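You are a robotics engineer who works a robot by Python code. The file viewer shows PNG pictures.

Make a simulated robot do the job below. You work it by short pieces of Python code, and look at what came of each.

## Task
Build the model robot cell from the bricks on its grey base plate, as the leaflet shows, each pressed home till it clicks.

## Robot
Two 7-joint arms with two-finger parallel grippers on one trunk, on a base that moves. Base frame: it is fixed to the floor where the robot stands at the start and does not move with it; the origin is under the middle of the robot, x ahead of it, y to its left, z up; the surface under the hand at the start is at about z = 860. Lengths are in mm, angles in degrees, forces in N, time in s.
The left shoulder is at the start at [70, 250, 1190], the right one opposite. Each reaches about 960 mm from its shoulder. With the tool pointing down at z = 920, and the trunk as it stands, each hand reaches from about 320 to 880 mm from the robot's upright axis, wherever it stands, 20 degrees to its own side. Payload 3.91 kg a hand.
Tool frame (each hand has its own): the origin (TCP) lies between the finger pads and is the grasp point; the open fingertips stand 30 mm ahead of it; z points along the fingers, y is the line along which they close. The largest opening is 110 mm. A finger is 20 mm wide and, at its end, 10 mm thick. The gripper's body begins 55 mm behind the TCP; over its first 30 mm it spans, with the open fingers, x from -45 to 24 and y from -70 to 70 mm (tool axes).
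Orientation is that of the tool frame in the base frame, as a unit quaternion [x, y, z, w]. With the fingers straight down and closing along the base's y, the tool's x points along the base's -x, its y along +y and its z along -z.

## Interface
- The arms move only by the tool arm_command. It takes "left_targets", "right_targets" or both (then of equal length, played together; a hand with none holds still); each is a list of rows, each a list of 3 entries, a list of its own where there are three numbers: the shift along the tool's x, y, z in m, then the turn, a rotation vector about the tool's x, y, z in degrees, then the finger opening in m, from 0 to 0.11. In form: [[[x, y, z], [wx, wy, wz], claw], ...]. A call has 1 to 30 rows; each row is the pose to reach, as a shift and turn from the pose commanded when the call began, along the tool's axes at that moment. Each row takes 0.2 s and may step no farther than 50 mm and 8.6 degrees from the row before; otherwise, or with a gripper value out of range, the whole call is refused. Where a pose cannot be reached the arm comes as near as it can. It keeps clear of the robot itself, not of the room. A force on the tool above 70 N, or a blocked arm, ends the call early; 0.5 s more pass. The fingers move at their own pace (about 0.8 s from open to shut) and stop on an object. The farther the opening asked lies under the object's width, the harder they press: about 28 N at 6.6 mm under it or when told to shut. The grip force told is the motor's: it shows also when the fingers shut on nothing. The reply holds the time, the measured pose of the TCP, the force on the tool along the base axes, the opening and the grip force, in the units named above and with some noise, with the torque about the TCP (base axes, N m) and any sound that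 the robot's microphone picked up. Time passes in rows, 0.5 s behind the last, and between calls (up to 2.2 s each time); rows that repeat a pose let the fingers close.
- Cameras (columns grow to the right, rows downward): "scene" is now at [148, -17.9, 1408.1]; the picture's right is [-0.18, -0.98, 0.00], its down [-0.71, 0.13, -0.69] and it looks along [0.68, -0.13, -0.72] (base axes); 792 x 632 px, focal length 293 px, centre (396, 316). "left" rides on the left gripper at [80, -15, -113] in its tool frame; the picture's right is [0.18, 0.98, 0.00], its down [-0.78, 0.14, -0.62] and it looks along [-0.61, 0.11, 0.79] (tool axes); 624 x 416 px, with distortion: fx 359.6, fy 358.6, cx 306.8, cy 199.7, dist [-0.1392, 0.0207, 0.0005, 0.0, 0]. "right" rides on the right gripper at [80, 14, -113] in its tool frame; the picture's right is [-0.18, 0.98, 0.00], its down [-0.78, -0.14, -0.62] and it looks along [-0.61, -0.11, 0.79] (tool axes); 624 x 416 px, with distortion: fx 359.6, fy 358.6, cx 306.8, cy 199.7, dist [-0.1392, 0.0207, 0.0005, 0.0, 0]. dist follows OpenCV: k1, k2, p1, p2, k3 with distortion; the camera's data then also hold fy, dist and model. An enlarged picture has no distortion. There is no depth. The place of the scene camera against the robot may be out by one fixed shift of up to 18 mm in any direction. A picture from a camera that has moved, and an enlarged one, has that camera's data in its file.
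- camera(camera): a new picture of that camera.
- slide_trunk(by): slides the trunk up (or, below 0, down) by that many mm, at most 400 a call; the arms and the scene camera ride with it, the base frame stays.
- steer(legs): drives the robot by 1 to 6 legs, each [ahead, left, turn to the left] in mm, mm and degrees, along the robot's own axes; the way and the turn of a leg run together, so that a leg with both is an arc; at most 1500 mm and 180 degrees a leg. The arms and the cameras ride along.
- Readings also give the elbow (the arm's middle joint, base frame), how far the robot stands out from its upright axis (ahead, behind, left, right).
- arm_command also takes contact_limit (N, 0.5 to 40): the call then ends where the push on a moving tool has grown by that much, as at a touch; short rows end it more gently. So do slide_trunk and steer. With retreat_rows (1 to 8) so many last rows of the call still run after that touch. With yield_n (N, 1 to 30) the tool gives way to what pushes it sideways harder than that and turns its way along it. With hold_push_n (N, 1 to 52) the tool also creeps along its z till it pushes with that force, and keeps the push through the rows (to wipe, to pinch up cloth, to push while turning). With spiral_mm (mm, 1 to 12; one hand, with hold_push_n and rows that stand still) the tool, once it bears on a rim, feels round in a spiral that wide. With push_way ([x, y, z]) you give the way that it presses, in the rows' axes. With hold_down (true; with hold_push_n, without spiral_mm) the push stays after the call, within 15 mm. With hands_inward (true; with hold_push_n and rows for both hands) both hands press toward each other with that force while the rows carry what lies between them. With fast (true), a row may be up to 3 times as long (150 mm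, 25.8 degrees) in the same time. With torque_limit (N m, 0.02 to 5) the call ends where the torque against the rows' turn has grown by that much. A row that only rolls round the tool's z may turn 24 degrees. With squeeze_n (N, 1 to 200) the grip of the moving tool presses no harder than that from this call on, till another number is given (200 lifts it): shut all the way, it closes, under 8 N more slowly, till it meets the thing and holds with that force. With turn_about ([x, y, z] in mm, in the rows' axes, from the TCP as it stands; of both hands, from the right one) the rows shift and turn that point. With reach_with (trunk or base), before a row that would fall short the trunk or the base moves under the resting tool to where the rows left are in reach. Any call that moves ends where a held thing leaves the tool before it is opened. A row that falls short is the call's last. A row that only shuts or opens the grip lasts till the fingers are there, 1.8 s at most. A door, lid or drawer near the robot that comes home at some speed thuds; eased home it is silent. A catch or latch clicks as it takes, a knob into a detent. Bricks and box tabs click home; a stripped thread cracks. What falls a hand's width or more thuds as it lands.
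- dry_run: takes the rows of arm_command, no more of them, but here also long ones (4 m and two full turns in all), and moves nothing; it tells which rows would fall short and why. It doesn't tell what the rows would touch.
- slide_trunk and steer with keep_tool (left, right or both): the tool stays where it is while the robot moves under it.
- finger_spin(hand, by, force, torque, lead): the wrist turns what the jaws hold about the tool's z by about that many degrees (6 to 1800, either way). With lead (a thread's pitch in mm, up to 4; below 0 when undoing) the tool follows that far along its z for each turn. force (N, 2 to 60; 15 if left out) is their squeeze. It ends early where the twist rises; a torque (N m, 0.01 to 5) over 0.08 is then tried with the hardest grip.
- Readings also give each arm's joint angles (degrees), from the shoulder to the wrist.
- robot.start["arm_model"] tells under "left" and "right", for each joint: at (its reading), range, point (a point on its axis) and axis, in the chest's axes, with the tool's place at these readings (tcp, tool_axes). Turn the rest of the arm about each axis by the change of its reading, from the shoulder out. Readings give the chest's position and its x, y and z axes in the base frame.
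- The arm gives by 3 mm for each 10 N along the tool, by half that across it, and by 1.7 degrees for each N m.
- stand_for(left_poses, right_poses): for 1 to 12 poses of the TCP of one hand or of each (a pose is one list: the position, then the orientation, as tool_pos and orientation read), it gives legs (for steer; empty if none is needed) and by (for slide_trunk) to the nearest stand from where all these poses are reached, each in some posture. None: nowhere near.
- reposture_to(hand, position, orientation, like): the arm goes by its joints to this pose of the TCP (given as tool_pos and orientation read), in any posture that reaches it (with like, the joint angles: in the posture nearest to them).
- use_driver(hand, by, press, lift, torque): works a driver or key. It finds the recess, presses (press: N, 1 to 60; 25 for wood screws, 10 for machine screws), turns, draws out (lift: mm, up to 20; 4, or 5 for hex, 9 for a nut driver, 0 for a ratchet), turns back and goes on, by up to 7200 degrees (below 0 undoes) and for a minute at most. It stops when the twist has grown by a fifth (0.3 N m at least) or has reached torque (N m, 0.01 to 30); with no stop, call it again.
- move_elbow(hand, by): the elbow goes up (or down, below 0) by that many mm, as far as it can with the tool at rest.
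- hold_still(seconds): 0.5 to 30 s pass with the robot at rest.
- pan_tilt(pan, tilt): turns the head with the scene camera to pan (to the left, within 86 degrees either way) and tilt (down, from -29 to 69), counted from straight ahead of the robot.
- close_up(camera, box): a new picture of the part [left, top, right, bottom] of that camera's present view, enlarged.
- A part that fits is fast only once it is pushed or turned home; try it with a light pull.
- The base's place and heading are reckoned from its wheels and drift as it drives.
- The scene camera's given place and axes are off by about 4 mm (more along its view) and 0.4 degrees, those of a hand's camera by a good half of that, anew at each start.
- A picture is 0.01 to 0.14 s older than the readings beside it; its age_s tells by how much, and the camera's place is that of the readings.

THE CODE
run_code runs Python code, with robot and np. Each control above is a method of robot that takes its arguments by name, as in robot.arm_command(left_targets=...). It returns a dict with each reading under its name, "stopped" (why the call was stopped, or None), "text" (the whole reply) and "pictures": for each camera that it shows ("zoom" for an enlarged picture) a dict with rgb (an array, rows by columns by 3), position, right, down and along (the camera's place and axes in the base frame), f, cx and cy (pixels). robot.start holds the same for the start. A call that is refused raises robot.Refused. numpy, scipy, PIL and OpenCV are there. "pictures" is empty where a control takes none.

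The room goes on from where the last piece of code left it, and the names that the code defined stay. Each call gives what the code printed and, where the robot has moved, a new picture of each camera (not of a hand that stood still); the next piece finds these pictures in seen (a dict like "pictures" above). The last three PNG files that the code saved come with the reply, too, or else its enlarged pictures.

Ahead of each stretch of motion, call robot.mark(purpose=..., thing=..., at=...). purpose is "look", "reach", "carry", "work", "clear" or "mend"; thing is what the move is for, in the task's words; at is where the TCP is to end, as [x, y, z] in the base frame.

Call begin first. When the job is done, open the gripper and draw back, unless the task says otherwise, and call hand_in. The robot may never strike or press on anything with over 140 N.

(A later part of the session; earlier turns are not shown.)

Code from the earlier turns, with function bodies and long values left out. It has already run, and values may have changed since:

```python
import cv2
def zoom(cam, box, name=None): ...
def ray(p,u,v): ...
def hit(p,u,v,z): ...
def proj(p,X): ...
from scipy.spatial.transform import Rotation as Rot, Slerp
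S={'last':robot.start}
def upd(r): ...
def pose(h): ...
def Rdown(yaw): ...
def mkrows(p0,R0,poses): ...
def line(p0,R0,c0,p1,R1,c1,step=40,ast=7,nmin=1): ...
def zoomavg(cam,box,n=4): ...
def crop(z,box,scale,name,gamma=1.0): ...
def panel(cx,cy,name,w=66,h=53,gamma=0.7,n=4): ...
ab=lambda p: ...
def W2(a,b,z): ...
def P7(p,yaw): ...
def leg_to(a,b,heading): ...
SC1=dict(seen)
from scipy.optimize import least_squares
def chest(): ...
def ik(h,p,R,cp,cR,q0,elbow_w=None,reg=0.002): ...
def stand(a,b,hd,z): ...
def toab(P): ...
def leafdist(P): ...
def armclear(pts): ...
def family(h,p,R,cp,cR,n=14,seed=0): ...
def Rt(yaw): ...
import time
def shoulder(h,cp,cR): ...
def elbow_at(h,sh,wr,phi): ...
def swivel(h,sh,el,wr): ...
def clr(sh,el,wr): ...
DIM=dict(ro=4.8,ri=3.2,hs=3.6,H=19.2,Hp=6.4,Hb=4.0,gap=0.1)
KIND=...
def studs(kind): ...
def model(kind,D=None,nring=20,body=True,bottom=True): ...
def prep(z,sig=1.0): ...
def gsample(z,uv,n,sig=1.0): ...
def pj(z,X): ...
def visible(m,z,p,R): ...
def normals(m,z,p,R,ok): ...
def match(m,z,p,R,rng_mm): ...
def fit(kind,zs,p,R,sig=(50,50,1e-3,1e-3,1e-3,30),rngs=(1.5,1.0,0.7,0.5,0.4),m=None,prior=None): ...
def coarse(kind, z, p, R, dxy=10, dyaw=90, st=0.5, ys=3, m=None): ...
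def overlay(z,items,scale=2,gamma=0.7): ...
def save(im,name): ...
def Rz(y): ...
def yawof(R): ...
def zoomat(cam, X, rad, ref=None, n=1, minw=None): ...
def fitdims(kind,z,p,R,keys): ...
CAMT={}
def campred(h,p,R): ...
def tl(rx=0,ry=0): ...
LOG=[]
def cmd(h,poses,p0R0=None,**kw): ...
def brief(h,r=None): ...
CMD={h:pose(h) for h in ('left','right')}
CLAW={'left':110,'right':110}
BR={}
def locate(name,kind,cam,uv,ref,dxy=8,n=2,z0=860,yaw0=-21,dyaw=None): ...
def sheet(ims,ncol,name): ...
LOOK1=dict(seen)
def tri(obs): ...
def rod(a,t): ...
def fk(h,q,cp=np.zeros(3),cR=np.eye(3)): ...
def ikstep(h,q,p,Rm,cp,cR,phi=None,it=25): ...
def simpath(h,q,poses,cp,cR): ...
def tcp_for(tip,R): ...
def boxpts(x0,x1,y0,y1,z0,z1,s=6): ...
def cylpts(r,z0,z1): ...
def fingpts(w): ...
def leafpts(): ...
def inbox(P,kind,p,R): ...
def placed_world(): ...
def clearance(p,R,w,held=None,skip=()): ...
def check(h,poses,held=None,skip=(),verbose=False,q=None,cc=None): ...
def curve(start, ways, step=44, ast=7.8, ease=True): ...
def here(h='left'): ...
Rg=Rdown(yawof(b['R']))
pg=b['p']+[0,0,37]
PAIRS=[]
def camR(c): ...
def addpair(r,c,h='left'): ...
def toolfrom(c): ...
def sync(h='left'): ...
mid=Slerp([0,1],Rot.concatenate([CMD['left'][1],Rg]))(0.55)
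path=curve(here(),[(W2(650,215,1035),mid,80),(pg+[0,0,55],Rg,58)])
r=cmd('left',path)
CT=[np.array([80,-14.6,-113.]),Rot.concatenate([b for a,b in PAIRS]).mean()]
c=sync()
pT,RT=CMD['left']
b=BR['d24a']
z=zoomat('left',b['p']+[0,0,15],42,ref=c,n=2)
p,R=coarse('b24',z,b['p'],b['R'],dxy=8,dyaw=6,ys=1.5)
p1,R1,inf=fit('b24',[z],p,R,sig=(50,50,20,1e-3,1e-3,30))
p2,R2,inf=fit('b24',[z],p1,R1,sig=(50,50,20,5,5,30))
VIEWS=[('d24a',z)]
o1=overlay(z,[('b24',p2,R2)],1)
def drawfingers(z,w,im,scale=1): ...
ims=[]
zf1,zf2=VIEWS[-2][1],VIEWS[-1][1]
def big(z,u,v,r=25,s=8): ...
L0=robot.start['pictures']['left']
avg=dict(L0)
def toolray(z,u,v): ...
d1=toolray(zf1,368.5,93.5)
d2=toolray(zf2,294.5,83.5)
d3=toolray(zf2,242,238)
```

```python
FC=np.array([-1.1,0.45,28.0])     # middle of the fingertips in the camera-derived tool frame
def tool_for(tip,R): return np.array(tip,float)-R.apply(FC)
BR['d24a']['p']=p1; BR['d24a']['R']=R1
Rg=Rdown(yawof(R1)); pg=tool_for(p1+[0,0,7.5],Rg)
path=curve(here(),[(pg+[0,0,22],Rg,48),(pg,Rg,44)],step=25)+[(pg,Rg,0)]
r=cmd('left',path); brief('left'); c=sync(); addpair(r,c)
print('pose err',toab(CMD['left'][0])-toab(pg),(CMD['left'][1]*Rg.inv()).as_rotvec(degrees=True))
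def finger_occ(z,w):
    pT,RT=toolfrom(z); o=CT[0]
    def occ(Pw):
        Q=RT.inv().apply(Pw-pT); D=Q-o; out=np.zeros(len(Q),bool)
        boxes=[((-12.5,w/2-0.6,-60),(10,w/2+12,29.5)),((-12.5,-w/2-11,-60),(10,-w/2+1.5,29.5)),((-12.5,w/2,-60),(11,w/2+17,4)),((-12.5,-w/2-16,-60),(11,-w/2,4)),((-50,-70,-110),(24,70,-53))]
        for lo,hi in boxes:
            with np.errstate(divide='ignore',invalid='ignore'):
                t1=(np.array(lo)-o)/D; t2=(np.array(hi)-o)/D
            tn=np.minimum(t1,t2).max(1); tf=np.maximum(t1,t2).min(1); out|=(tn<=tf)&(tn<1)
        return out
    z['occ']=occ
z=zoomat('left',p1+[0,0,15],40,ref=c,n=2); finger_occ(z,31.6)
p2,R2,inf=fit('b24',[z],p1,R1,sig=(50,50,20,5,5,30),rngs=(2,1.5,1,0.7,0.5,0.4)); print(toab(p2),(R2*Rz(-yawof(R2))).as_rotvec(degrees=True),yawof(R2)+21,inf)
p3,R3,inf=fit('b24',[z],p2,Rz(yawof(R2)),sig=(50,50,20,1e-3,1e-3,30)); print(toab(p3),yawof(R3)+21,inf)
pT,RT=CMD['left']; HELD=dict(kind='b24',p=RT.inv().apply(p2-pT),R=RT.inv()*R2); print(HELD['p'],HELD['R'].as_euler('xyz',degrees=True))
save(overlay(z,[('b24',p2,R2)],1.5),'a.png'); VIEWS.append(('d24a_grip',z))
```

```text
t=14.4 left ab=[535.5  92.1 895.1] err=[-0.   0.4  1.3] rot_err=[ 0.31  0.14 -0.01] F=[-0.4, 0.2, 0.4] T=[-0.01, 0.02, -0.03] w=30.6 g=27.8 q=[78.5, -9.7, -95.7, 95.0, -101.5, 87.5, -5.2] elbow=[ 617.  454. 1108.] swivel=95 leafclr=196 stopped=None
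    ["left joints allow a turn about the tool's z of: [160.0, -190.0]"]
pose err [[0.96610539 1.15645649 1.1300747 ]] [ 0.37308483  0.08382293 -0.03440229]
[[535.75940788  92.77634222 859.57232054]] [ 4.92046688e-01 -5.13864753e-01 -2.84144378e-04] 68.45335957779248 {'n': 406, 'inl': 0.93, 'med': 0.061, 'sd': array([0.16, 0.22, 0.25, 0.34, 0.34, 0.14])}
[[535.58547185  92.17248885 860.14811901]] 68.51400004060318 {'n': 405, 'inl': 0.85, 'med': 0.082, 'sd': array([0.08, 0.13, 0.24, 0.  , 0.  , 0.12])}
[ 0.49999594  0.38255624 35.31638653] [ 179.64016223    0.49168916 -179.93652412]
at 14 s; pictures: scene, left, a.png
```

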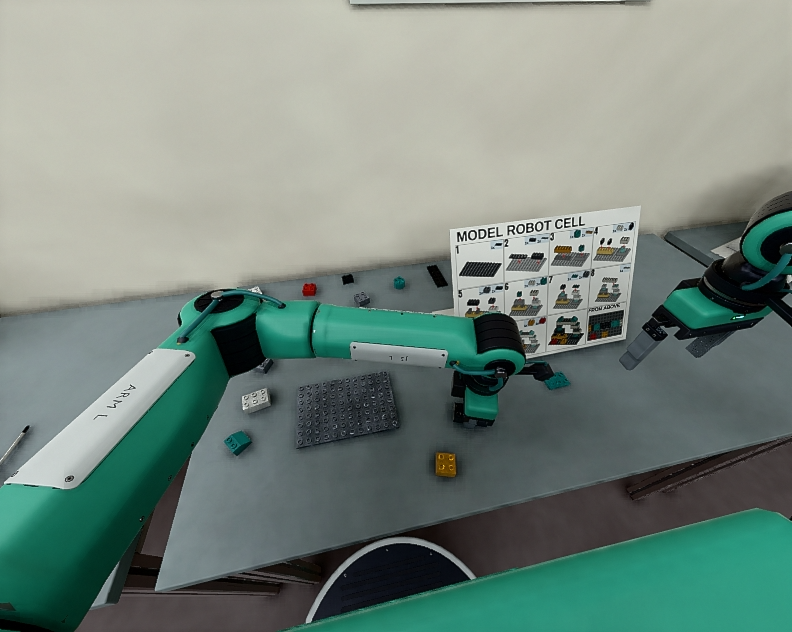

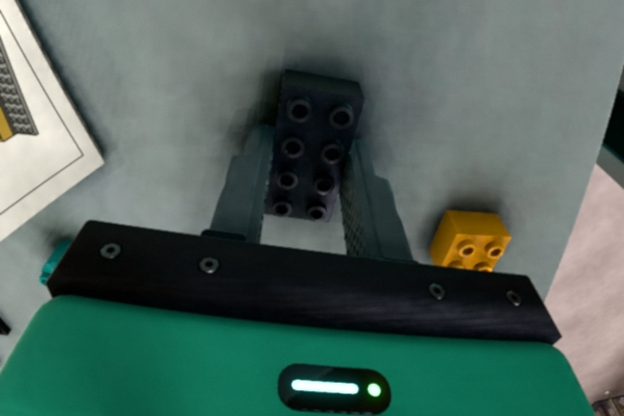

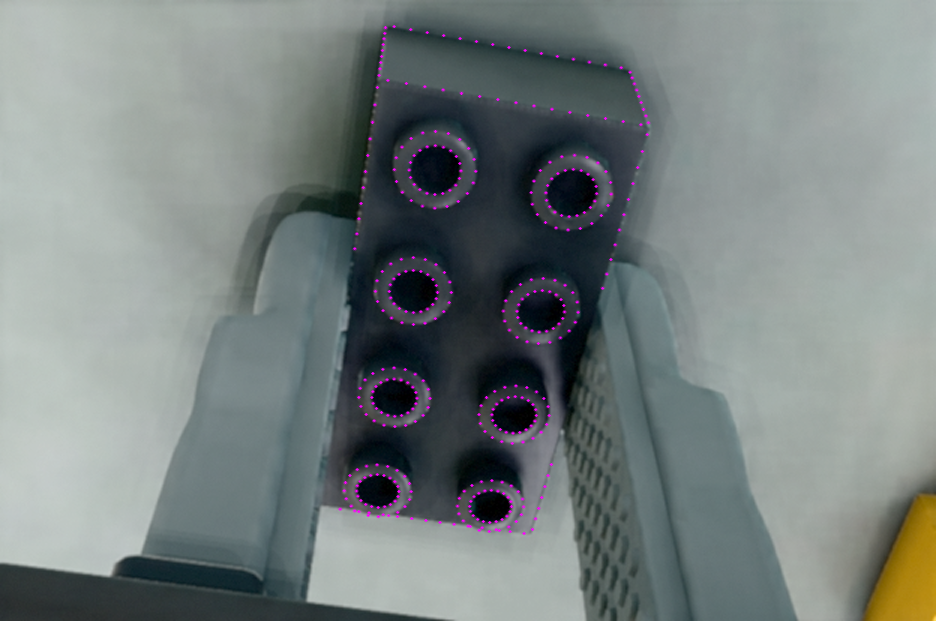

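```python
BASE=[W2(605,326.5,859.5),Rz(69.25)]
def cell(c0,c1,level,r0=3,r1=4): return np.array([(5.5-(c0+c1)/2)*16,(3.5-(r0+r1)/2)*16,DIM['Hb']+level])
def target(q,y=0): return BASE[0]+BASE[1].apply(q),BASE[1]*Rz(y)
def tool_at(pb,Rb): R=Rb*HELD['R'].inv(); return pb-R.apply(HELD['p']),R
def heldpts():
    nx,ny,hk=KIND[HELD['kind']]; return HELD['R'].apply(boxpts(-nx*8,nx*8,-ny*8,ny*8,0,DIM[hk],8))+HELD['p']
def raybox(o,Pw,kind,p,R,grow=0.3,top=None):
    nx,ny,hk=KIND[kind]; oo=R.inv().apply(o-p); D=R.inv().apply(Pw-p)-oo
    lo=np.array([-nx*8-grow,-ny*8-grow,0]); hi=np.array([nx*8+grow,ny*8+grow,DIM[hk]+(DIM['hs'] if top is None else top)])
    with np.errstate(divide='ignore',invalid='ignore'): t1=(lo-oo)/D; t2=(hi-oo)/D
    tn=np.minimum(t1,t2).max(1); tf=np.maximum(t1,t2).min(1); return (tn<=tf)&(tn<0.999)
def set_occ(z,w,items):
    if w is not None: finger_occ(z,w); f=z['occ']
    else: f=lambda Pw:np.zeros(len(Pw),bool)
    def occ(Pw):
        out=f(Pw)
        for it in items: out|=raybox(z['position'],Pw,*it)
        return out
    z['occ']=occ
def heldworld(c): pT,RT=toolfrom(c); return HELD['kind'],pT+RT.apply(HELD['p']),RT*HELD['R']
def tiltof(R): return (Rz(-yawof(R))*R).as_rotvec(degrees=True)[:2]
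HELD['R']=RT.inv()*Rz(yawof(R2))*Rot.from_rotvec([0,0,0]); HELD['p']=RT.inv().apply((p2+p3)/2-pT)
Q1=cell(8,11,0); pb,Rb=target(Q1); ph,Rh=tool_at(pb+[0,0,22],Rb)
CLAW['left']=0; p0,R0,_=here()
path=curve(here(),[(p0+[0,0,38],R0,0),(ph+[0,0,12],Rh,0),(ph,Rh,0)]); check('left',[(p,R,31.6) for p,R,_ in path],held=heldpts(),skip=('d24a',))
robot.mark(purpose='carry',thing='dark grey 2x4 brick',at=tool_at(pb,Rb)[0].tolist())
r=cmd('left',path); brief('left'); c=sync(); addpair(r,c); del BR['d24a']
zb=zoomavg('left',[110,0,510,267],2); set_occ(zb,31.6,[heldworld(c)])
p,R=coarse('base',zb,*BASE,dxy=6,dyaw=2,ys=1)
pB,RB,inf=fit('base',[zb],p,R,sig=(50,50,20,5,5,30)); print('base',toab(pB),yawof(RB)+21,tiltof(RB),inf)
save(overlay(zb,[('base',pB,RB)],1.5),'a.png'); VIEWS.append(('base1',zb))
```

```text
check n=8 {'leaf': (68, 0), 'wall': (392, 7), 'table': (4, 0), 'loose': (55, 0), 'model': (18, 7), 'arm': (193, 0), 'jmargin': (13, 0), 'ik': (0, 7)} end q [  81.   16.  -92.  110. -100.   89.    6.] swivel 94
t=16.5 left ab=[603.5 262.6 920.5] err=[-2.3 -0.6 -2.4] rot_err=[ 0.03 -0.11 -0.35] F=[1.2, -0.3, 0.3] T=[-0.03, 0.02, 0.01] w=30.6 g=28.1 q=[80.7, 16.2, -92.2, 111.5, -100.0, 88.8, 6.4] elbow=[ 622.  631. 1123.] swivel=94 leafclr=236 stopped=None
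    ["left joints allow a turn about the tool's z of: [180.0, -170.0]"]
base [[604.1119252  327.85099511 859.86393143]] 89.66586748396571 [ 0.17312718 -0.42540739] {'n': 961, 'inl': 0.65, 'med': 0.149, 'sd': array([0.06, 0.06, 0.14, 0.14, 0.11, 0.05])}
at 16 s; pictures: scene, left, a.png
```

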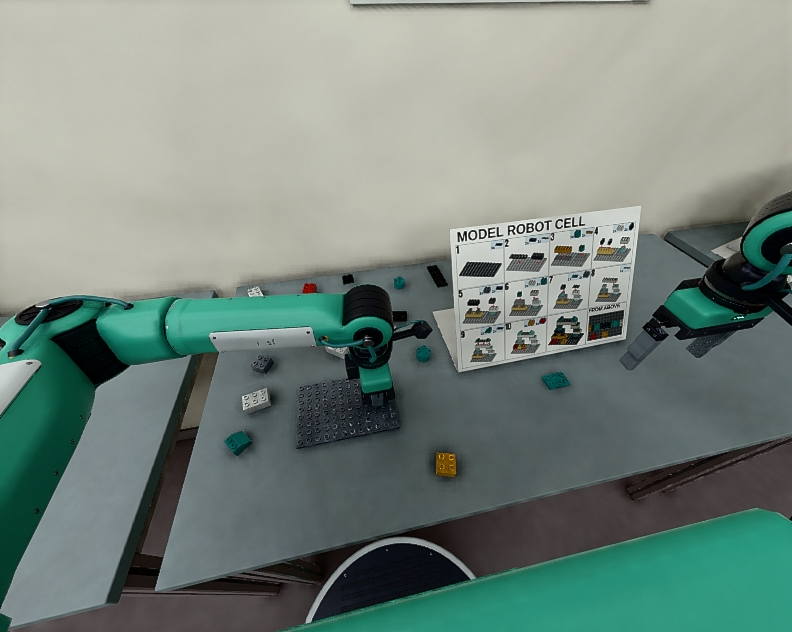

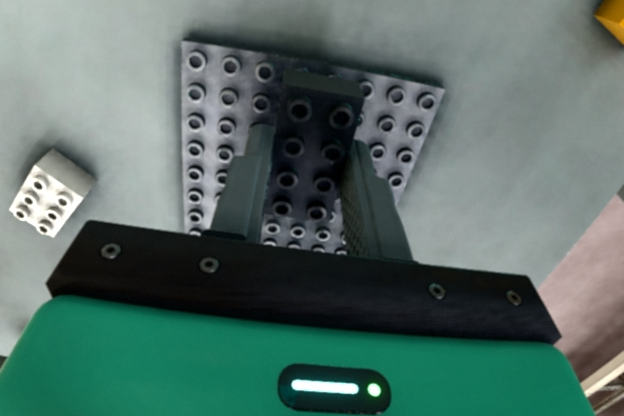

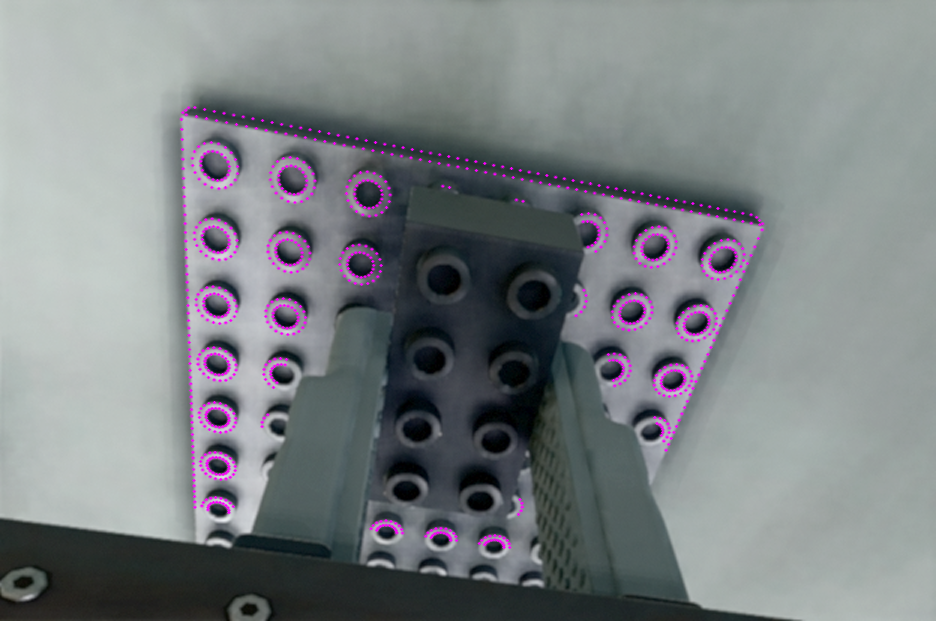

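```python
def perstud(kind,z,p,R,rng=0.6):
    m=model(kind); out=[]
    M=match(m,z,p,R,rng); idx=np.where(M['ok'])[0]; Pm=m['P'][idx]; G=m['G'][idx]
    for s in studs(kind):
        sel=(np.linalg.norm(Pm[:,:2]-s,axis=1)<5.2)&(G<2)
        if sel.sum()<36: continue
        P=Pm[sel]; rad=np.c_[(P[:,:2]-s)/np.linalg.norm(P[:,:2]-s,axis=1)[:,None],np.zeros(sel.sum())]; g=G[sel]
        def res(x): return ((pj(z,R.apply(P+[x[0],x[1],0]+rad*np.where(g==0,x[2],x[3])[:,None])+p)-M['tgt'][sel])*M['n'][sel]).sum(1)/M['ppm']
        x=least_squares(res,np.zeros(4),loss='cauchy',f_scale=0.1).x; out.append(np.r_[s,x])
    return np.array(out)
np.set_printoptions(suppress=True,linewidth=160)
print({k:v for k,v in zb.items() if k in('f','fy','cx','cy','along','position','dist')},c['along'])
print(perstud('base',zb,pB,RB).round(2))
z1=zoomavg('left',[170,30,326,134],2); z2=zoomavg('left',[300,55,456,159],2)
for z in (z1,z2): set_occ(z,31.6,[heldworld(c)])
save(np.hstack([overlay(z,[('base',pB,RB)],1) for z in (z1,z2)]),'a.png')
print({k:v for k,v in z1.items() if k in('f','fy','cx','cy','along','position','dist')})
print(perstud('base',z1,pB,RB).round(2)); print(perstud('base',z2,pB,RB).round(2))
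```

```text
{'position': array([ 643.3,  -51. , 1033.8]), 'along': array([ 0.1126,  0.6078, -0.7861]), 'f': 508.3, 'cx': 306.3, 'cy': 313.2} [ 0.1126  0.6078 -0.7861]
[[-88.   -56.    -0.    -0.01  -0.15  -0.09]
 [-88.   -40.     0.     0.05  -0.23  -0.06]
 [-88.   -24.     0.06   0.06   0.    -0.11]
 [-88.    40.    -0.06   0.    -0.14  -0.13]
 [-88.    56.    -0.02   0.03  -0.12  -0.12]
 [-72.   -56.    -0.03   0.     0.01  -0.13]
 [-72.   -40.     0.     0.03   0.07  -0.08]
 [-72.   -24.     0.01   0.06   0.    -0.12]
 [-72.    40.     0.01  -0.01  -0.18  -0.15]
 [-72.    56.    -0.03  -0.    -0.04  -0.18]
 [-56.   -56.     0.01  -0.    -0.03  -0.17]
 [-56.   -40.     0.06   0.     0.06  -0.15]
 [-56.    56.    -0.05   0.02   0.    -0.26]
 [-40.   -56.     0.04  -0.01   0.04  -0.24]
 [-24.   -56.     0.06   0.01   0.12  -0.31]
 [ -8.   -56.     0.01   0.02   0.11  -0.38]]
{'position': array([ 643.3,  -51. , 1033.8]), 'along': array([ 0.1126,  0.6078, -0.7861]), 'f': 1307.1, 'cx': 538.7, 'cy': 654.4}
[[-88.   -56.     0.03  -0.08  -0.05   0.  ]
 [-88.   -40.     0.01  -0.07  -0.06   0.02]
 [-88.   -24.     0.04  -0.07  -0.02   0.  ]
 [-72.   -56.     0.02  -0.06  -0.07   0.  ]
 [-72.   -40.     0.02  -0.05  -0.04   0.02]
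 [-72.   -24.     0.07  -0.08  -0.02  -0.01]
 [-56.   -56.     0.02  -0.03  -0.06  -0.02]]
[[-88.    40.    -0.     0.03  -0.09   0.02]
 [-88.    56.    -0.03   0.02  -0.09   0.  ]
 [-72.    40.     0.01   0.04  -0.05   0.02]
 [-72.    56.    -0.01   0.03  -0.05   0.  ]]
at 16 s; pictures: a.png
```

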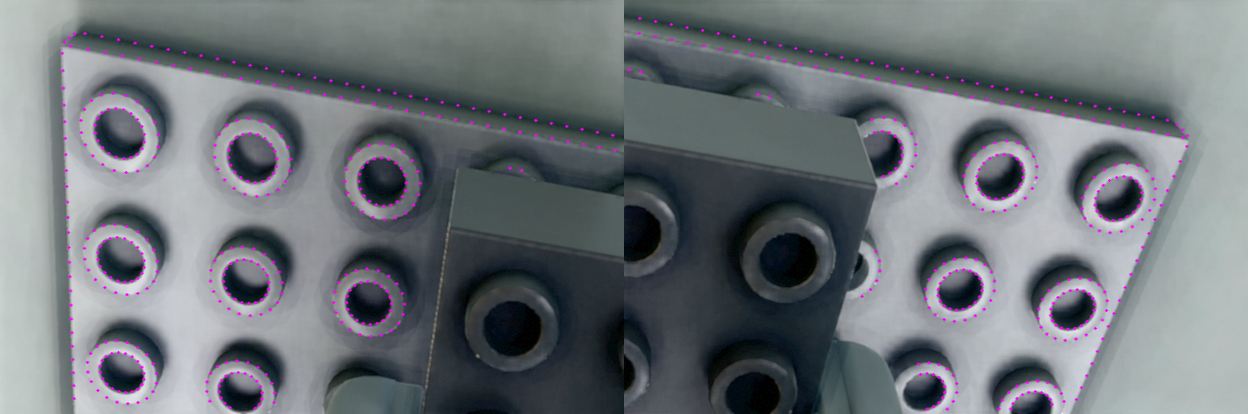

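```python
def measure_held(c,w=31.6,n=2,free=True,show=None):
    k,p,R=heldworld(c); rad=max(KIND[k][0]*8+6,24)
    z=zoomat('left',p+[0,0,DIM[KIND[k][2]]*0.8],rad,ref=c,n=n); finger_occ(z,w)
    p2,R2,inf=fit(k,[z],p,R,sig=(10,10,10,2,2,5),rngs=(1.2,0.8,0.6,0.4,0.4))
    pT,RT=toolfrom(c); hp,hR=RT.inv().apply(p2-pT),RT.inv()*R2
    print('held: moved',(hp-HELD['p']).round(2),(hR*HELD['R'].inv()).as_rotvec(degrees=True).round(2),'now',hp.round(2),'tilt',tiltof(R2).round(2),inf['inl'],inf['med'],inf['sd'])
    return hp,hR,z,(k,p2,R2)
def rel(c,q,y=0):
    k,p,R=heldworld(c); pb,Rb=target(q,y)
    return BASE[1].inv().apply(p-pb),(BASE[1].inv()*R*Rb.inv()*BASE[1]).as_rotvec(degrees=True)
pB,RB,inf=fit('base',[zb,z1,z2],pB,RB,sig=(50,50,20,5,5,30),rngs=(0.5,0.4)); print('base',toab(pB),yawof(RB)+21,tiltof(RB),inf)
BASE=[pB,RB]; BASEHIST=[(c,pB,RB)]
hp,hR,zh,it=measure_held(c); HELD['p'],HELD['R']=hp,hR
print('rel',rel(c,Q1),'tool',toab(CMD['left'][0]),toab(ph))
pb,Rb=target(Q1); p1_,R1_=tool_at(pb+RB.apply([0,0,6.5]),Rb)
path=line(*here(),p1_,R1_,0,step=8)
r=cmd('left',path); brief('left'); c=sync(); addpair(r,c); print('rel',rel(c,Q1))
zb=zoomavg('left',[110,0,510,267],2); set_occ(zb,31.6,[heldworld(c)])
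pB,RB,inf=fit('base',[zb],*BASE,sig=(50,50,20,5,5,30)); print('base',toab(pB),yawof(RB)+21,tiltof(RB),inf)
BASE=[pB,RB]; BASEHIST.append((c,pB,RB)); print('rel',rel(c,Q1))
z=zoom('left',[230,30,410,150],'a.png')
```

```text
base [[604.13262291 327.81067661 859.78065002]] 89.66993954034935 [ 0.17798984 -0.28170263] {'n': 1682, 'inl': 0.71, 'med': 0.114, 'sd': array([0.05, 0.05, 0.13, 0.12, 0.08, 0.04])}
held: moved [-0.17  0.05  0.16] [-0.02 -0.57 -0.  ] now [ 0.64  0.4  35.19] tilt [ 0.01 -0.51] 0.9 0.068 [0.16 0.22 0.26 0.26 0.39 0.13]
rel (array([-0.99104195,  0.76297166, 20.0481994 ]), array([-0.16947364, -0.22798486,  0.2578185 ])) tool [[603.66388859 263.23908594 921.09996139]] [[605.82178645 263.1816508  922.92751418]]
t=17.5 left ab=[605.6 261.6 907. ] err=[ 1.1 -2.8 -0.6] rot_err=[-0.27 -0.02  0.23] F=[0.2, -0.1, -0.5] T=[-0.01, 0.0, -0.01] w=30.6 g=28.5 q=[79.6, 16.2, -93.0, 110.8, -101.3, 87.7, 5.9] elbow=[ 620.  634. 1115.] swivel=94 leafclr=231 stopped=None
    ["left joints allow a turn about the tool's z of: [180.0, -170.0]"]
rel (array([-2.46735826, -2.35770635,  5.14624341]), array([-0.03663037,  0.24735625,  0.24267056]))
base [[604.7783526  326.75004495 861.05614595]] 89.34033153390921 [-0.88487414 -0.43288355] {'n': 450, 'inl': 0.27, 'med': 0.268, 'sd': array([0.08, 0.1 , 0.21, 0.22, 0.15, 0.07])}
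rel (array([-1.37834873, -2.27914809,  3.99672733]), array([1.02789237, 0.39414272, 0.57554212]))
at 17 s; pictures: scene, left, a.png
```

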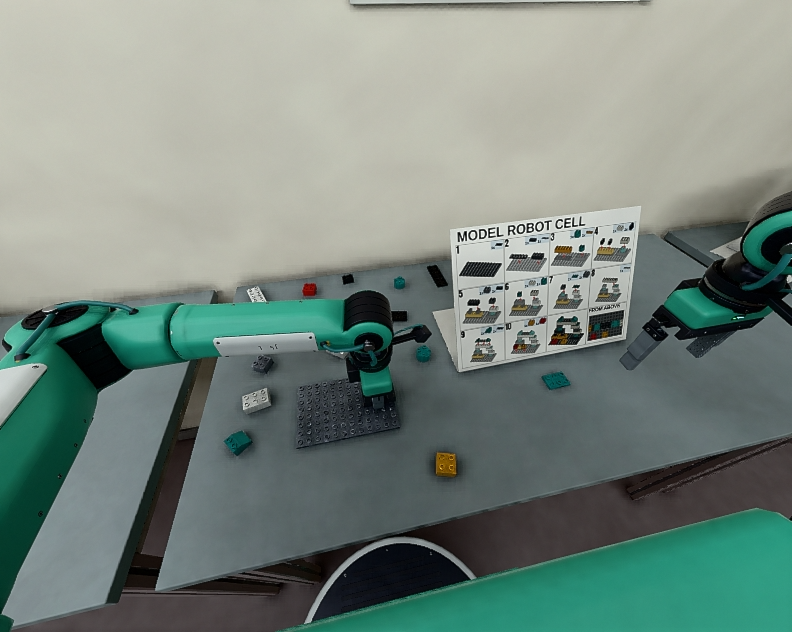

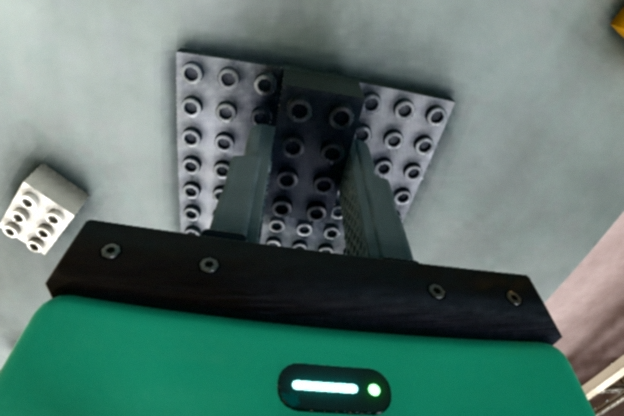

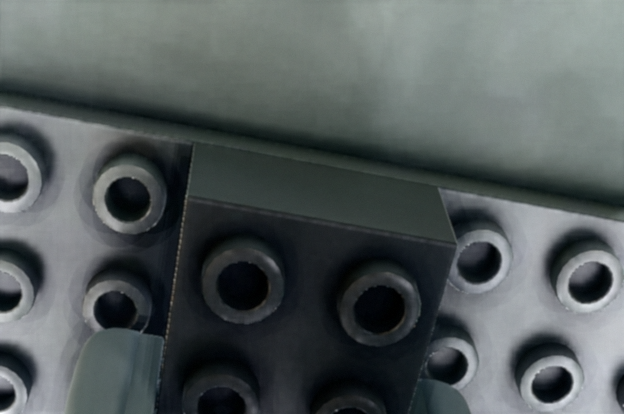

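```python
def fit_robust(kind,zs,p,R,dxy=5,dyaw=1.5,dz=(0,-2,2,-4,4),sig=(50,50,20,1,1,30),ys=1.0,rngs=(1.2,0.8,0.6,0.4,0.4)):
    best=None; m=model(kind)
    for d in dz:
        pp,RR=coarse(kind,zs[0],np.array(p)+[0,0,d],R,dxy=dxy,dyaw=dyaw,ys=ys)
        o=fit(kind,zs,pp,RR,sig=sig,m=m,rngs=rngs)
        if best is None or o[2]['inl']>best[2]['inl']: best=o
        if best[2]['inl']>0.6: break
    return best
t0=time.time()
pB,RB,inf=fit_robust('base',[zb],BASEHIST[0][1],BASEHIST[0][2],dyaw=0); print('base',toab(pB),yawof(RB)+21,tiltof(RB),inf,time.time()-t0)
BASE=[pB,RB]; BASEHIST[-1]=(c,pB,RB); print('rel',rel(c,Q1))
save(overlay(zb,[('base',pB,RB)],1),'a.png')
print([ (a.round(1)) for a,b in PAIRS])
print(toab(CMD['left'][0]),toab(pose('left')[0]))
```

```text
base [[605.79143641 327.60914212 857.63391619]] 89.65983946943349 [ 0.11197734 -0.21061322] {'n': 884, 'inl': 0.65, 'med': 0.138, 'sd': array([0.06, 0.07, 0.15, 0.14, 0.1 , 0.05])} 0.5016446113586426
rel (array([-2.28162833, -0.71872378,  7.20382923]), array([0.02925285, 0.17614937, 0.25307007]))
[array([  77.2,  -15.3, -112.6]), array([  80.5,  -15.1, -114.7]), array([  78. ,  -14. , -111.6]), array([  79.8,  -14.6, -112.3]), array([  79.1,  -15.2, -112.7]), array([  79.1,  -15. , -113.8]), array([  79.5,  -16. , -112.2])]
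[[606.81295092 262.10990015 906.17411325]] [[605.57525088 261.59370315 907.        ]]
at 17 s; pictures: a.png
```

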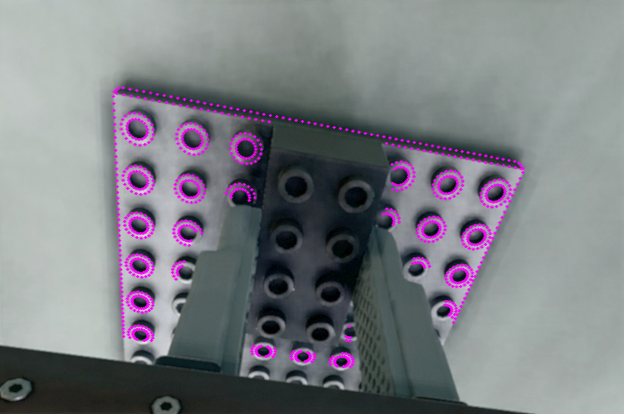

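```python
def look_base(c,w=31.6,box=(110,0,510,267),show=None,dxy=5,held=True):
    zb=zoomavg('left',list(box),2); set_occ(zb,w,([heldworld(c)] if held else [])+placed_world())
    pB,RB,inf=fit_robust('base',[zb],*BASE,dxy=dxy,dyaw=0)
    print('base',toab(pB)[0].round(2),round(yawof(RB)+21,2),tiltof(RB).round(2),inf['n'],inf['inl'],inf['med'])
    BASE[:]=[pB,RB]; BASEHIST.append((c,pB,RB))
    if show: save(overlay(zb,[('base',pB,RB)]+([heldworld(c)+((0,255,0),)] if held else []),1),show)
    return zb
def shift(d,R=None,n=2,claw=None,hold=0,**kw):
    p0,R0,c0=here(); R=R or R0; claw=c0 if claw is None else claw; sl=Slerp([0,1],Rot.concatenate([R0,R]))
    path=[(p0+np.array(d)*i/n,sl(i/n),claw) for i in range(1,n+1)]; path+=[path[-1]]*hold
    return cmd('left',path,**kw)
d,e=rel(c,Q1)
r=shift(BASE[1].apply([-d[0],-d[1],-1.7]),n=2); brief('left'); c=sync(); addpair(r,c)
look_base(c); print('rel',rel(c,Q1))
```

```text
t=18.1 left ab=[604.  264.5 905.4] err=[-2.1  0.1  0.9] rot_err=[-0.03 -0.08  0.08] F=[0.0, 0.4, -0.1] T=[0.0, 0.0, -0.03] w=30.6 g=28.6 q=[79.5, 16.7, -93.2, 111.3, -101.5, 87.6, 5.9] elbow=[ 620.  636. 1114.] swivel=94 leafclr=234 stopped=None
    ["left joints allow a turn about the tool's z of: [180.0, -170.0]"]
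base [605.57 328.12 858.71] 89.67 [ 0.1  -0.24] 937 0.66 0.132
rel (array([1.04034171, 0.61073523, 5.47016725]), array([0.01567938, 0.18558884, 0.25317956]))
at 18 s; pictures: scene, left, 194_zoom.png, 195_zoom.png
```

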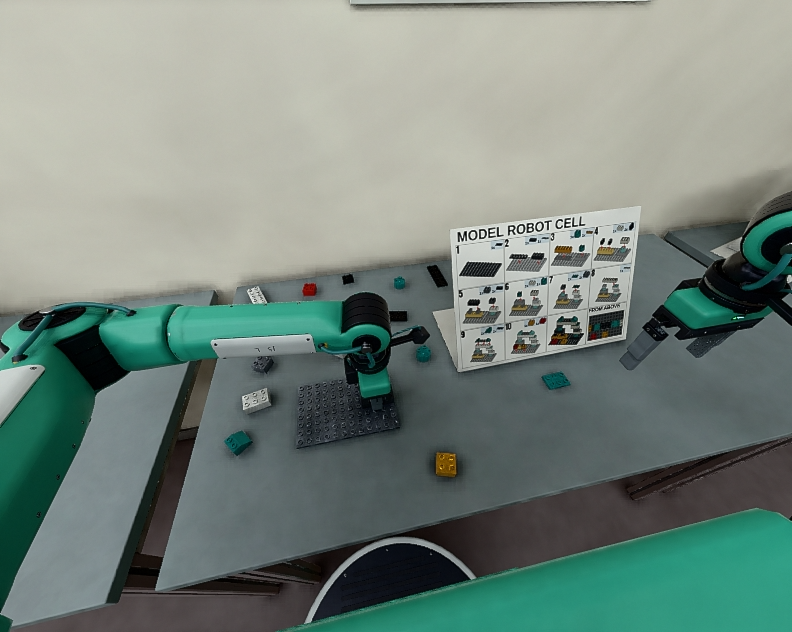

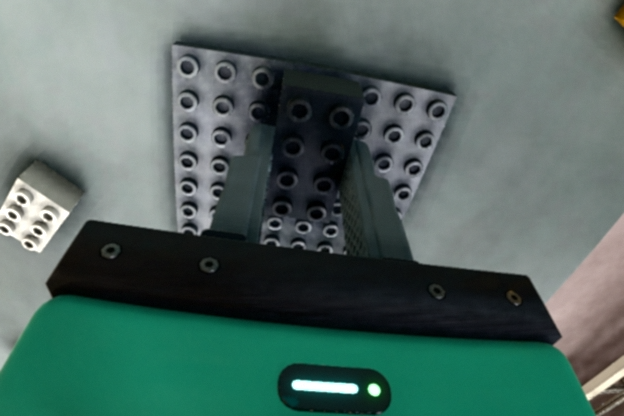

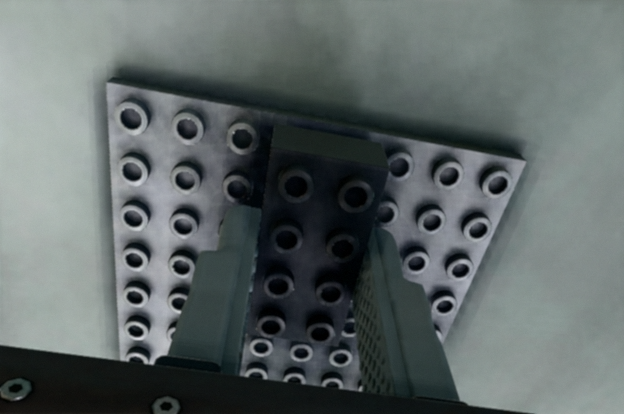

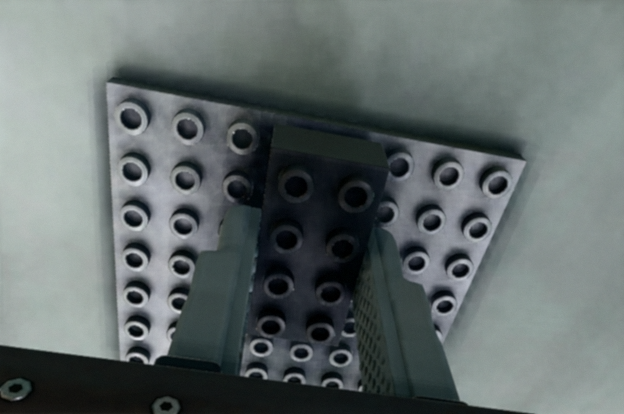

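```python
for i in range(2):
    r=upd(robot.hold_still(seconds=0.7)); c=sync(); addpair(r,c); print(r['t'],r['chest position'],r['left_joint angles'],r['left_ft_force'])
    look_base(c); print('rel',rel(c,Q1))
save(np.zeros((8,8,3),np.uint8),'a.png')
```

```text
18.8 [262.3, 215.7, 1186.3] [79.5, 16.6, -93.2, 111.3, -101.5, 87.6, 5.9] [0.3, 0.3, -0.2]
base [605.57 328.07 858.67] 89.67 [ 0.1 -0.2] 938 0.69 0.128
rel (array([0.92994073, 0.5387913 , 5.47469209]), array([0.02284645, 0.12926325, 0.25711668]))
19.5 [262.3, 215.7, 1186.3] [79.5, 16.6, -93.2, 111.3, -101.5, 87.6, 5.9] [-0.2, -0.3, -0.1]
base [605.58 328.1  858.75] 89.67 [ 0.12 -0.23] 940 0.68 0.129
rel (array([0.90623683, 0.53214433, 5.53059638]), array([-0.00143184,  0.15917644,  0.2573491 ]))
at 20 s; pictures: scene, a.png
```

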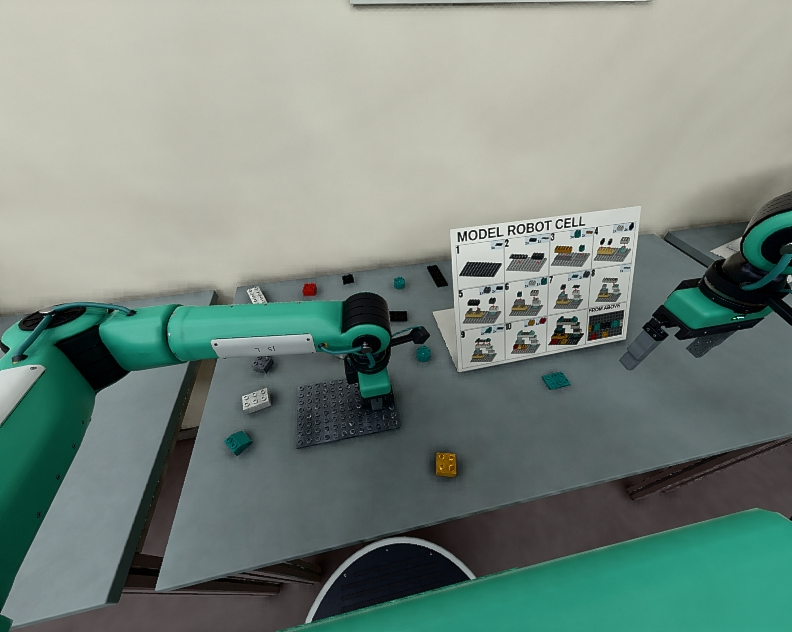

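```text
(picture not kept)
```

```python
d,e=rel(c,Q1)
robot.mark(purpose='work',thing='dark grey 2x4 brick',at=(CMD['left'][0]-[0,0,d[2]]).tolist())
p0,R0,_=here(); pp=p0+BASE[1].apply([-0.6*d[0],-0.6*d[1],0])
r=cmd('left',[(pp,R0,0)]*4,hold_push_n=25); brief('left'); c=sync(); addpair(r,c)
hp,hR,zh,it=measure_held(c); HELD['p'],HELD['R']=hp,hR
BASE[0]=BASE[0]
look_base(c,show='a.png'); print('rel',rel(c,Q1))
```

```text
t=20.5 left ab=[603.3 264.  904.6] err=[-2.4 -1.2 -1. ] rot_err=[-0.08 -0.2   0.07] F=[0.0, 2.0, 27.3] T=[0.2, -0.02, 0.01] w=30.6 g=27.6 q=[79.3, 16.5, -93.3, 110.9, -101.8, 87.5, 5.6] elbow=[ 620.  636. 1112.] swivel=94 leafclr=235 stopped=None
    ["left joints allow a turn about the tool's z of: [180.0, -180.0]"]
held: moved [-0.04 -0.02 -0.04] [-0.03 -0.17  0.  ] now [ 0.6   0.39 35.15] tilt [-0.02 -0.32] 0.91 0.068 [0.16 0.21 0.25 0.26 0.4  0.14]
base [604.37 326.1  858.8 ] 89.73 [ 0.08 -0.19] 935 0.69 0.129
rel (array([1.04501845, 0.27624391, 4.14752495]), array([-0.09963357, -0.13272102,  0.27575745]))
at 21 s; pictures: scene, a.png
```

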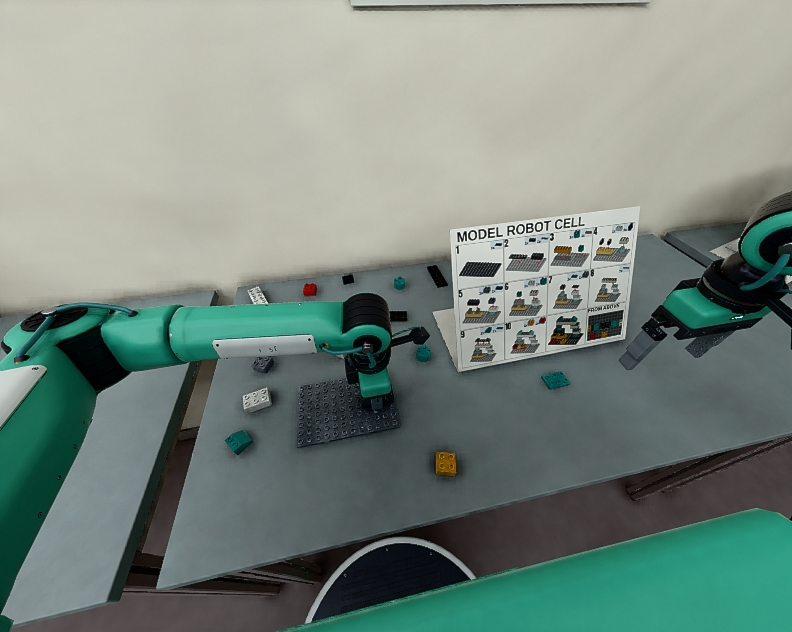

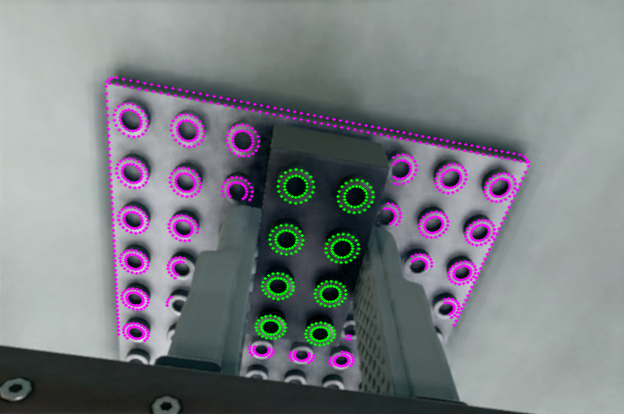

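```python
p0,R0,_=here()
r=cmd('left',[(p0,R0,0)]*2,hold_push_n=30,spiral_mm=2); brief('left'); c=sync(); addpair(r,c)
hp,hR,zh,it=measure_held(c); HELD['p'],HELD['R']=hp,hR
look_base(c,show='a.png'); print('rel',rel(c,Q1))
```

```text
t=37.2 left ab=[604.1 262.5 902.7] err=[-0.2 -1.3 -1.6] rot_err=[-0.32  0.11 -0.1 ] F=[2.9, -0.6, 7.3] T=[0.02, 0.02, -0.04] w=30.6 g=27.5 q=[78.9, 16.6, -92.9, 111.0, -102.2, 87.6, 5.7] elbow=[ 620.  635. 1110.] swivel=95 leafclr=233 stopped=None
    ["left joints allow a turn about the tool's z of: [180.0, -170.0]", 'the left tool went since the first touch: [0.3, -1.5, -1.4]']
held: moved [-0.07  0.    0.04] [-0.03 -0.09 -0.  ] now [ 0.54  0.39 35.19] tilt [ 0.11 -0.07] 0.9 0.07 [0.16 0.21 0.26 0.27 0.4  0.14]
base [604.7  325.27 859.38] 89.91 [ 0.21 -0.36] 910 0.68 0.127
rel (array([ 0.13267446, -0.06623412,  2.68514621]), array([-0.09881196,  0.2825716 ,  0.08298046]))
at 37 s; pictures: scene, a.png
```

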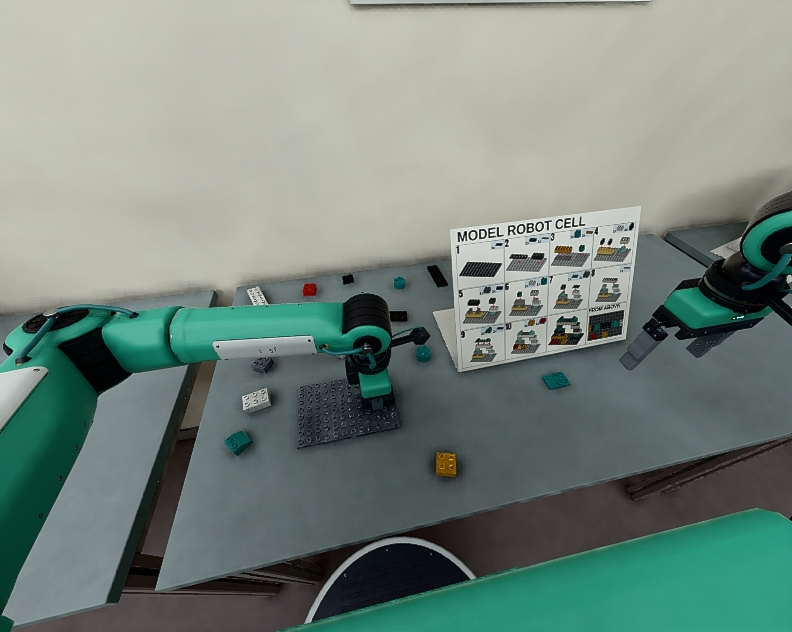

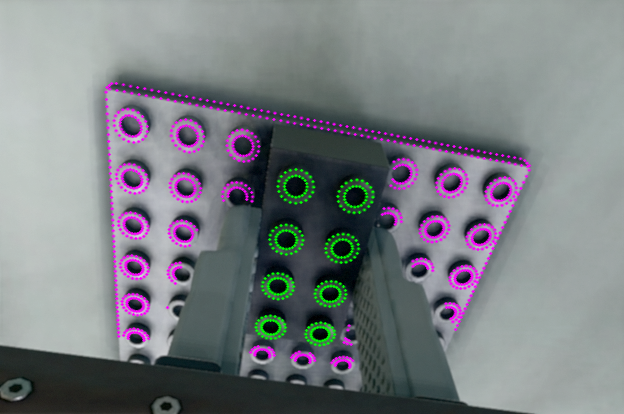

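```python
p0,R0,_=here()
r=cmd('left',[(p0,R0,0)]*4,hold_push_n=30); brief('left'); c=sync(); addpair(r,c)
hp,hR,zh,it=measure_held(c); HELD['p'],HELD['R']=hp,hR
look_base(c,show='a.png'); print('rel',rel(c,Q1))
```

```text
t=38.2 left ab=[604.3 263.  900.2] err=[-1.   0.8 -3. ] rot_err=[-0.26 -0.39 -0.08] F=[1.7, 3.8, 30.2] T=[0.11, -0.01, 0.05] w=30.6 g=28.3 q=[78.6, 16.4, -93.2, 110.7, -102.6, 87.4, 5.6] elbow=[ 619.  637. 1106.] swivel=95 leafclr=234 stopped=None
    ["left joints allow a turn about the tool's z of: [180.0, -180.0]"]
held: moved [ 0.45  0.   -0.44] [-0.11  0.45 -0.03] now [ 0.99  0.39 34.75] tilt [-0.12  0.34] 0.9 0.069 [0.17 0.21 0.26 0.26 0.41 0.13]
base [605.93 326.74 858.59] 89.88 [ 0.1  -0.27] 859 0.69 0.132
rel (array([-0.30422512, -0.08247381,  0.77567895]), array([-0.21655854,  0.61795649,  0.13311194]))
at 38 s; pictures: scene, a.png
```

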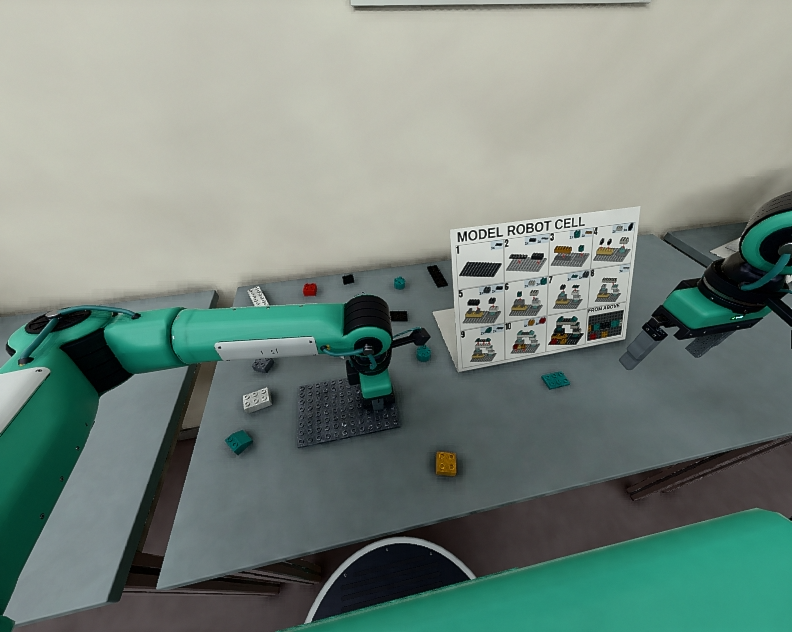

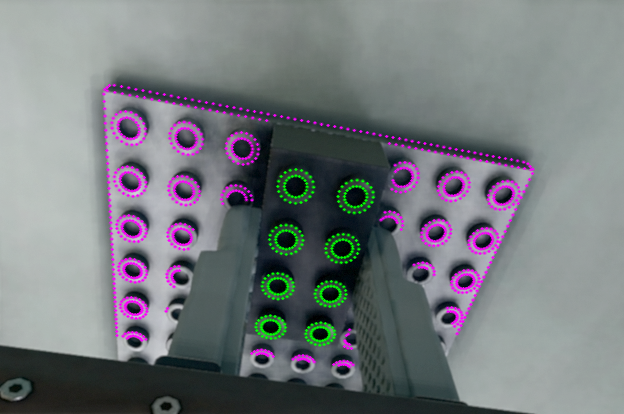

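```python
p0,R0,_=here()
r=cmd('left',[(p0,R0,0)]*5,hold_push_n=40); print(r['text']); c=sync(); addpair(r,c)
hp,hR,zh,it=measure_held(c); HELD['p'],HELD['R']=hp,hR
look_base(c); print('rel',rel(c,Q1))
z=zoom('left',[255,50,385,137],'a.png')
z=zoom('scene',[345,375,411,428],'b.png')
```

```text
t: 39.4
left_tool_pos: [658.4, 29.0, 900.2]
left_orientation: [-0.566, 0.824, -0.003, -0.003]
left_ft_force: [2.4, 6.2, 37.4]
left_mean force: [2.18, 5.83, 38.01]
left_ft_torque: [0.19, -0.01, 0.0]
left_grip_width: 30.6
left_grasp_force: 27.5
left_joint angles: [78.6, 16.4, -93.1, 110.5, -102.6, 87.5, 5.5]
left_elbow: [807.7, 372.1, 1109.0]
right_tool_pos: [397.5, -340.4, 1061.3]
right_orientation: [0.189, 0.982, 0.001, 0.001]
right_ft_force: [-0.6, -0.6, 0.4]
right_mean force: [0.04, -0.06, -0.04]
right_ft_torque: [0.0, 0.01, -0.01]
right_grip_width: 110.1
right_grasp_force: 0.1
right_joint angles: [66.8, 102.4, -57.5, 132.2, -79.8, 94.0, -148.5]
right_elbow: [28.9, -384.0, 1222.1]
left joints allow a turn about the tool's z of: [180.0, -180.0]
trunk travel left (down, up): [-622.0, 318.0]
robot x, y, heading: [260.0, 218.5, -21.8]
stands out: [518.0, 290.0, 403.0, 722.0]
chest position: [259.6, 220.1, 1186.8]
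chest axes: [[0.9285, -0.3714, 0.0], [0.3714, 0.9285, 0.0007], [-0.0002, -0.0007, 1.0]]
head pan, tilt: [-10.6, 45.9]
held: moved [-0.04  0.05  0.05] [-0.08 -0.03 -0.01] now [ 0.95  0.44 34.8 ] tilt [-0.04  0.29] 0.91 0.072 [0.16 0.21 0.26 0.26 0.39 0.13]
base [605.89 326.7  858.62] 89.86 [ 0.08 -0.3 ] 847 0.66 0.125
rel (array([-0.29599782, -0.04093844,  0.75245144]), array([-0.12052418,  0.59305568,  0.16549059]))
at 39 s; pictures: scene, a.png, b.png
```

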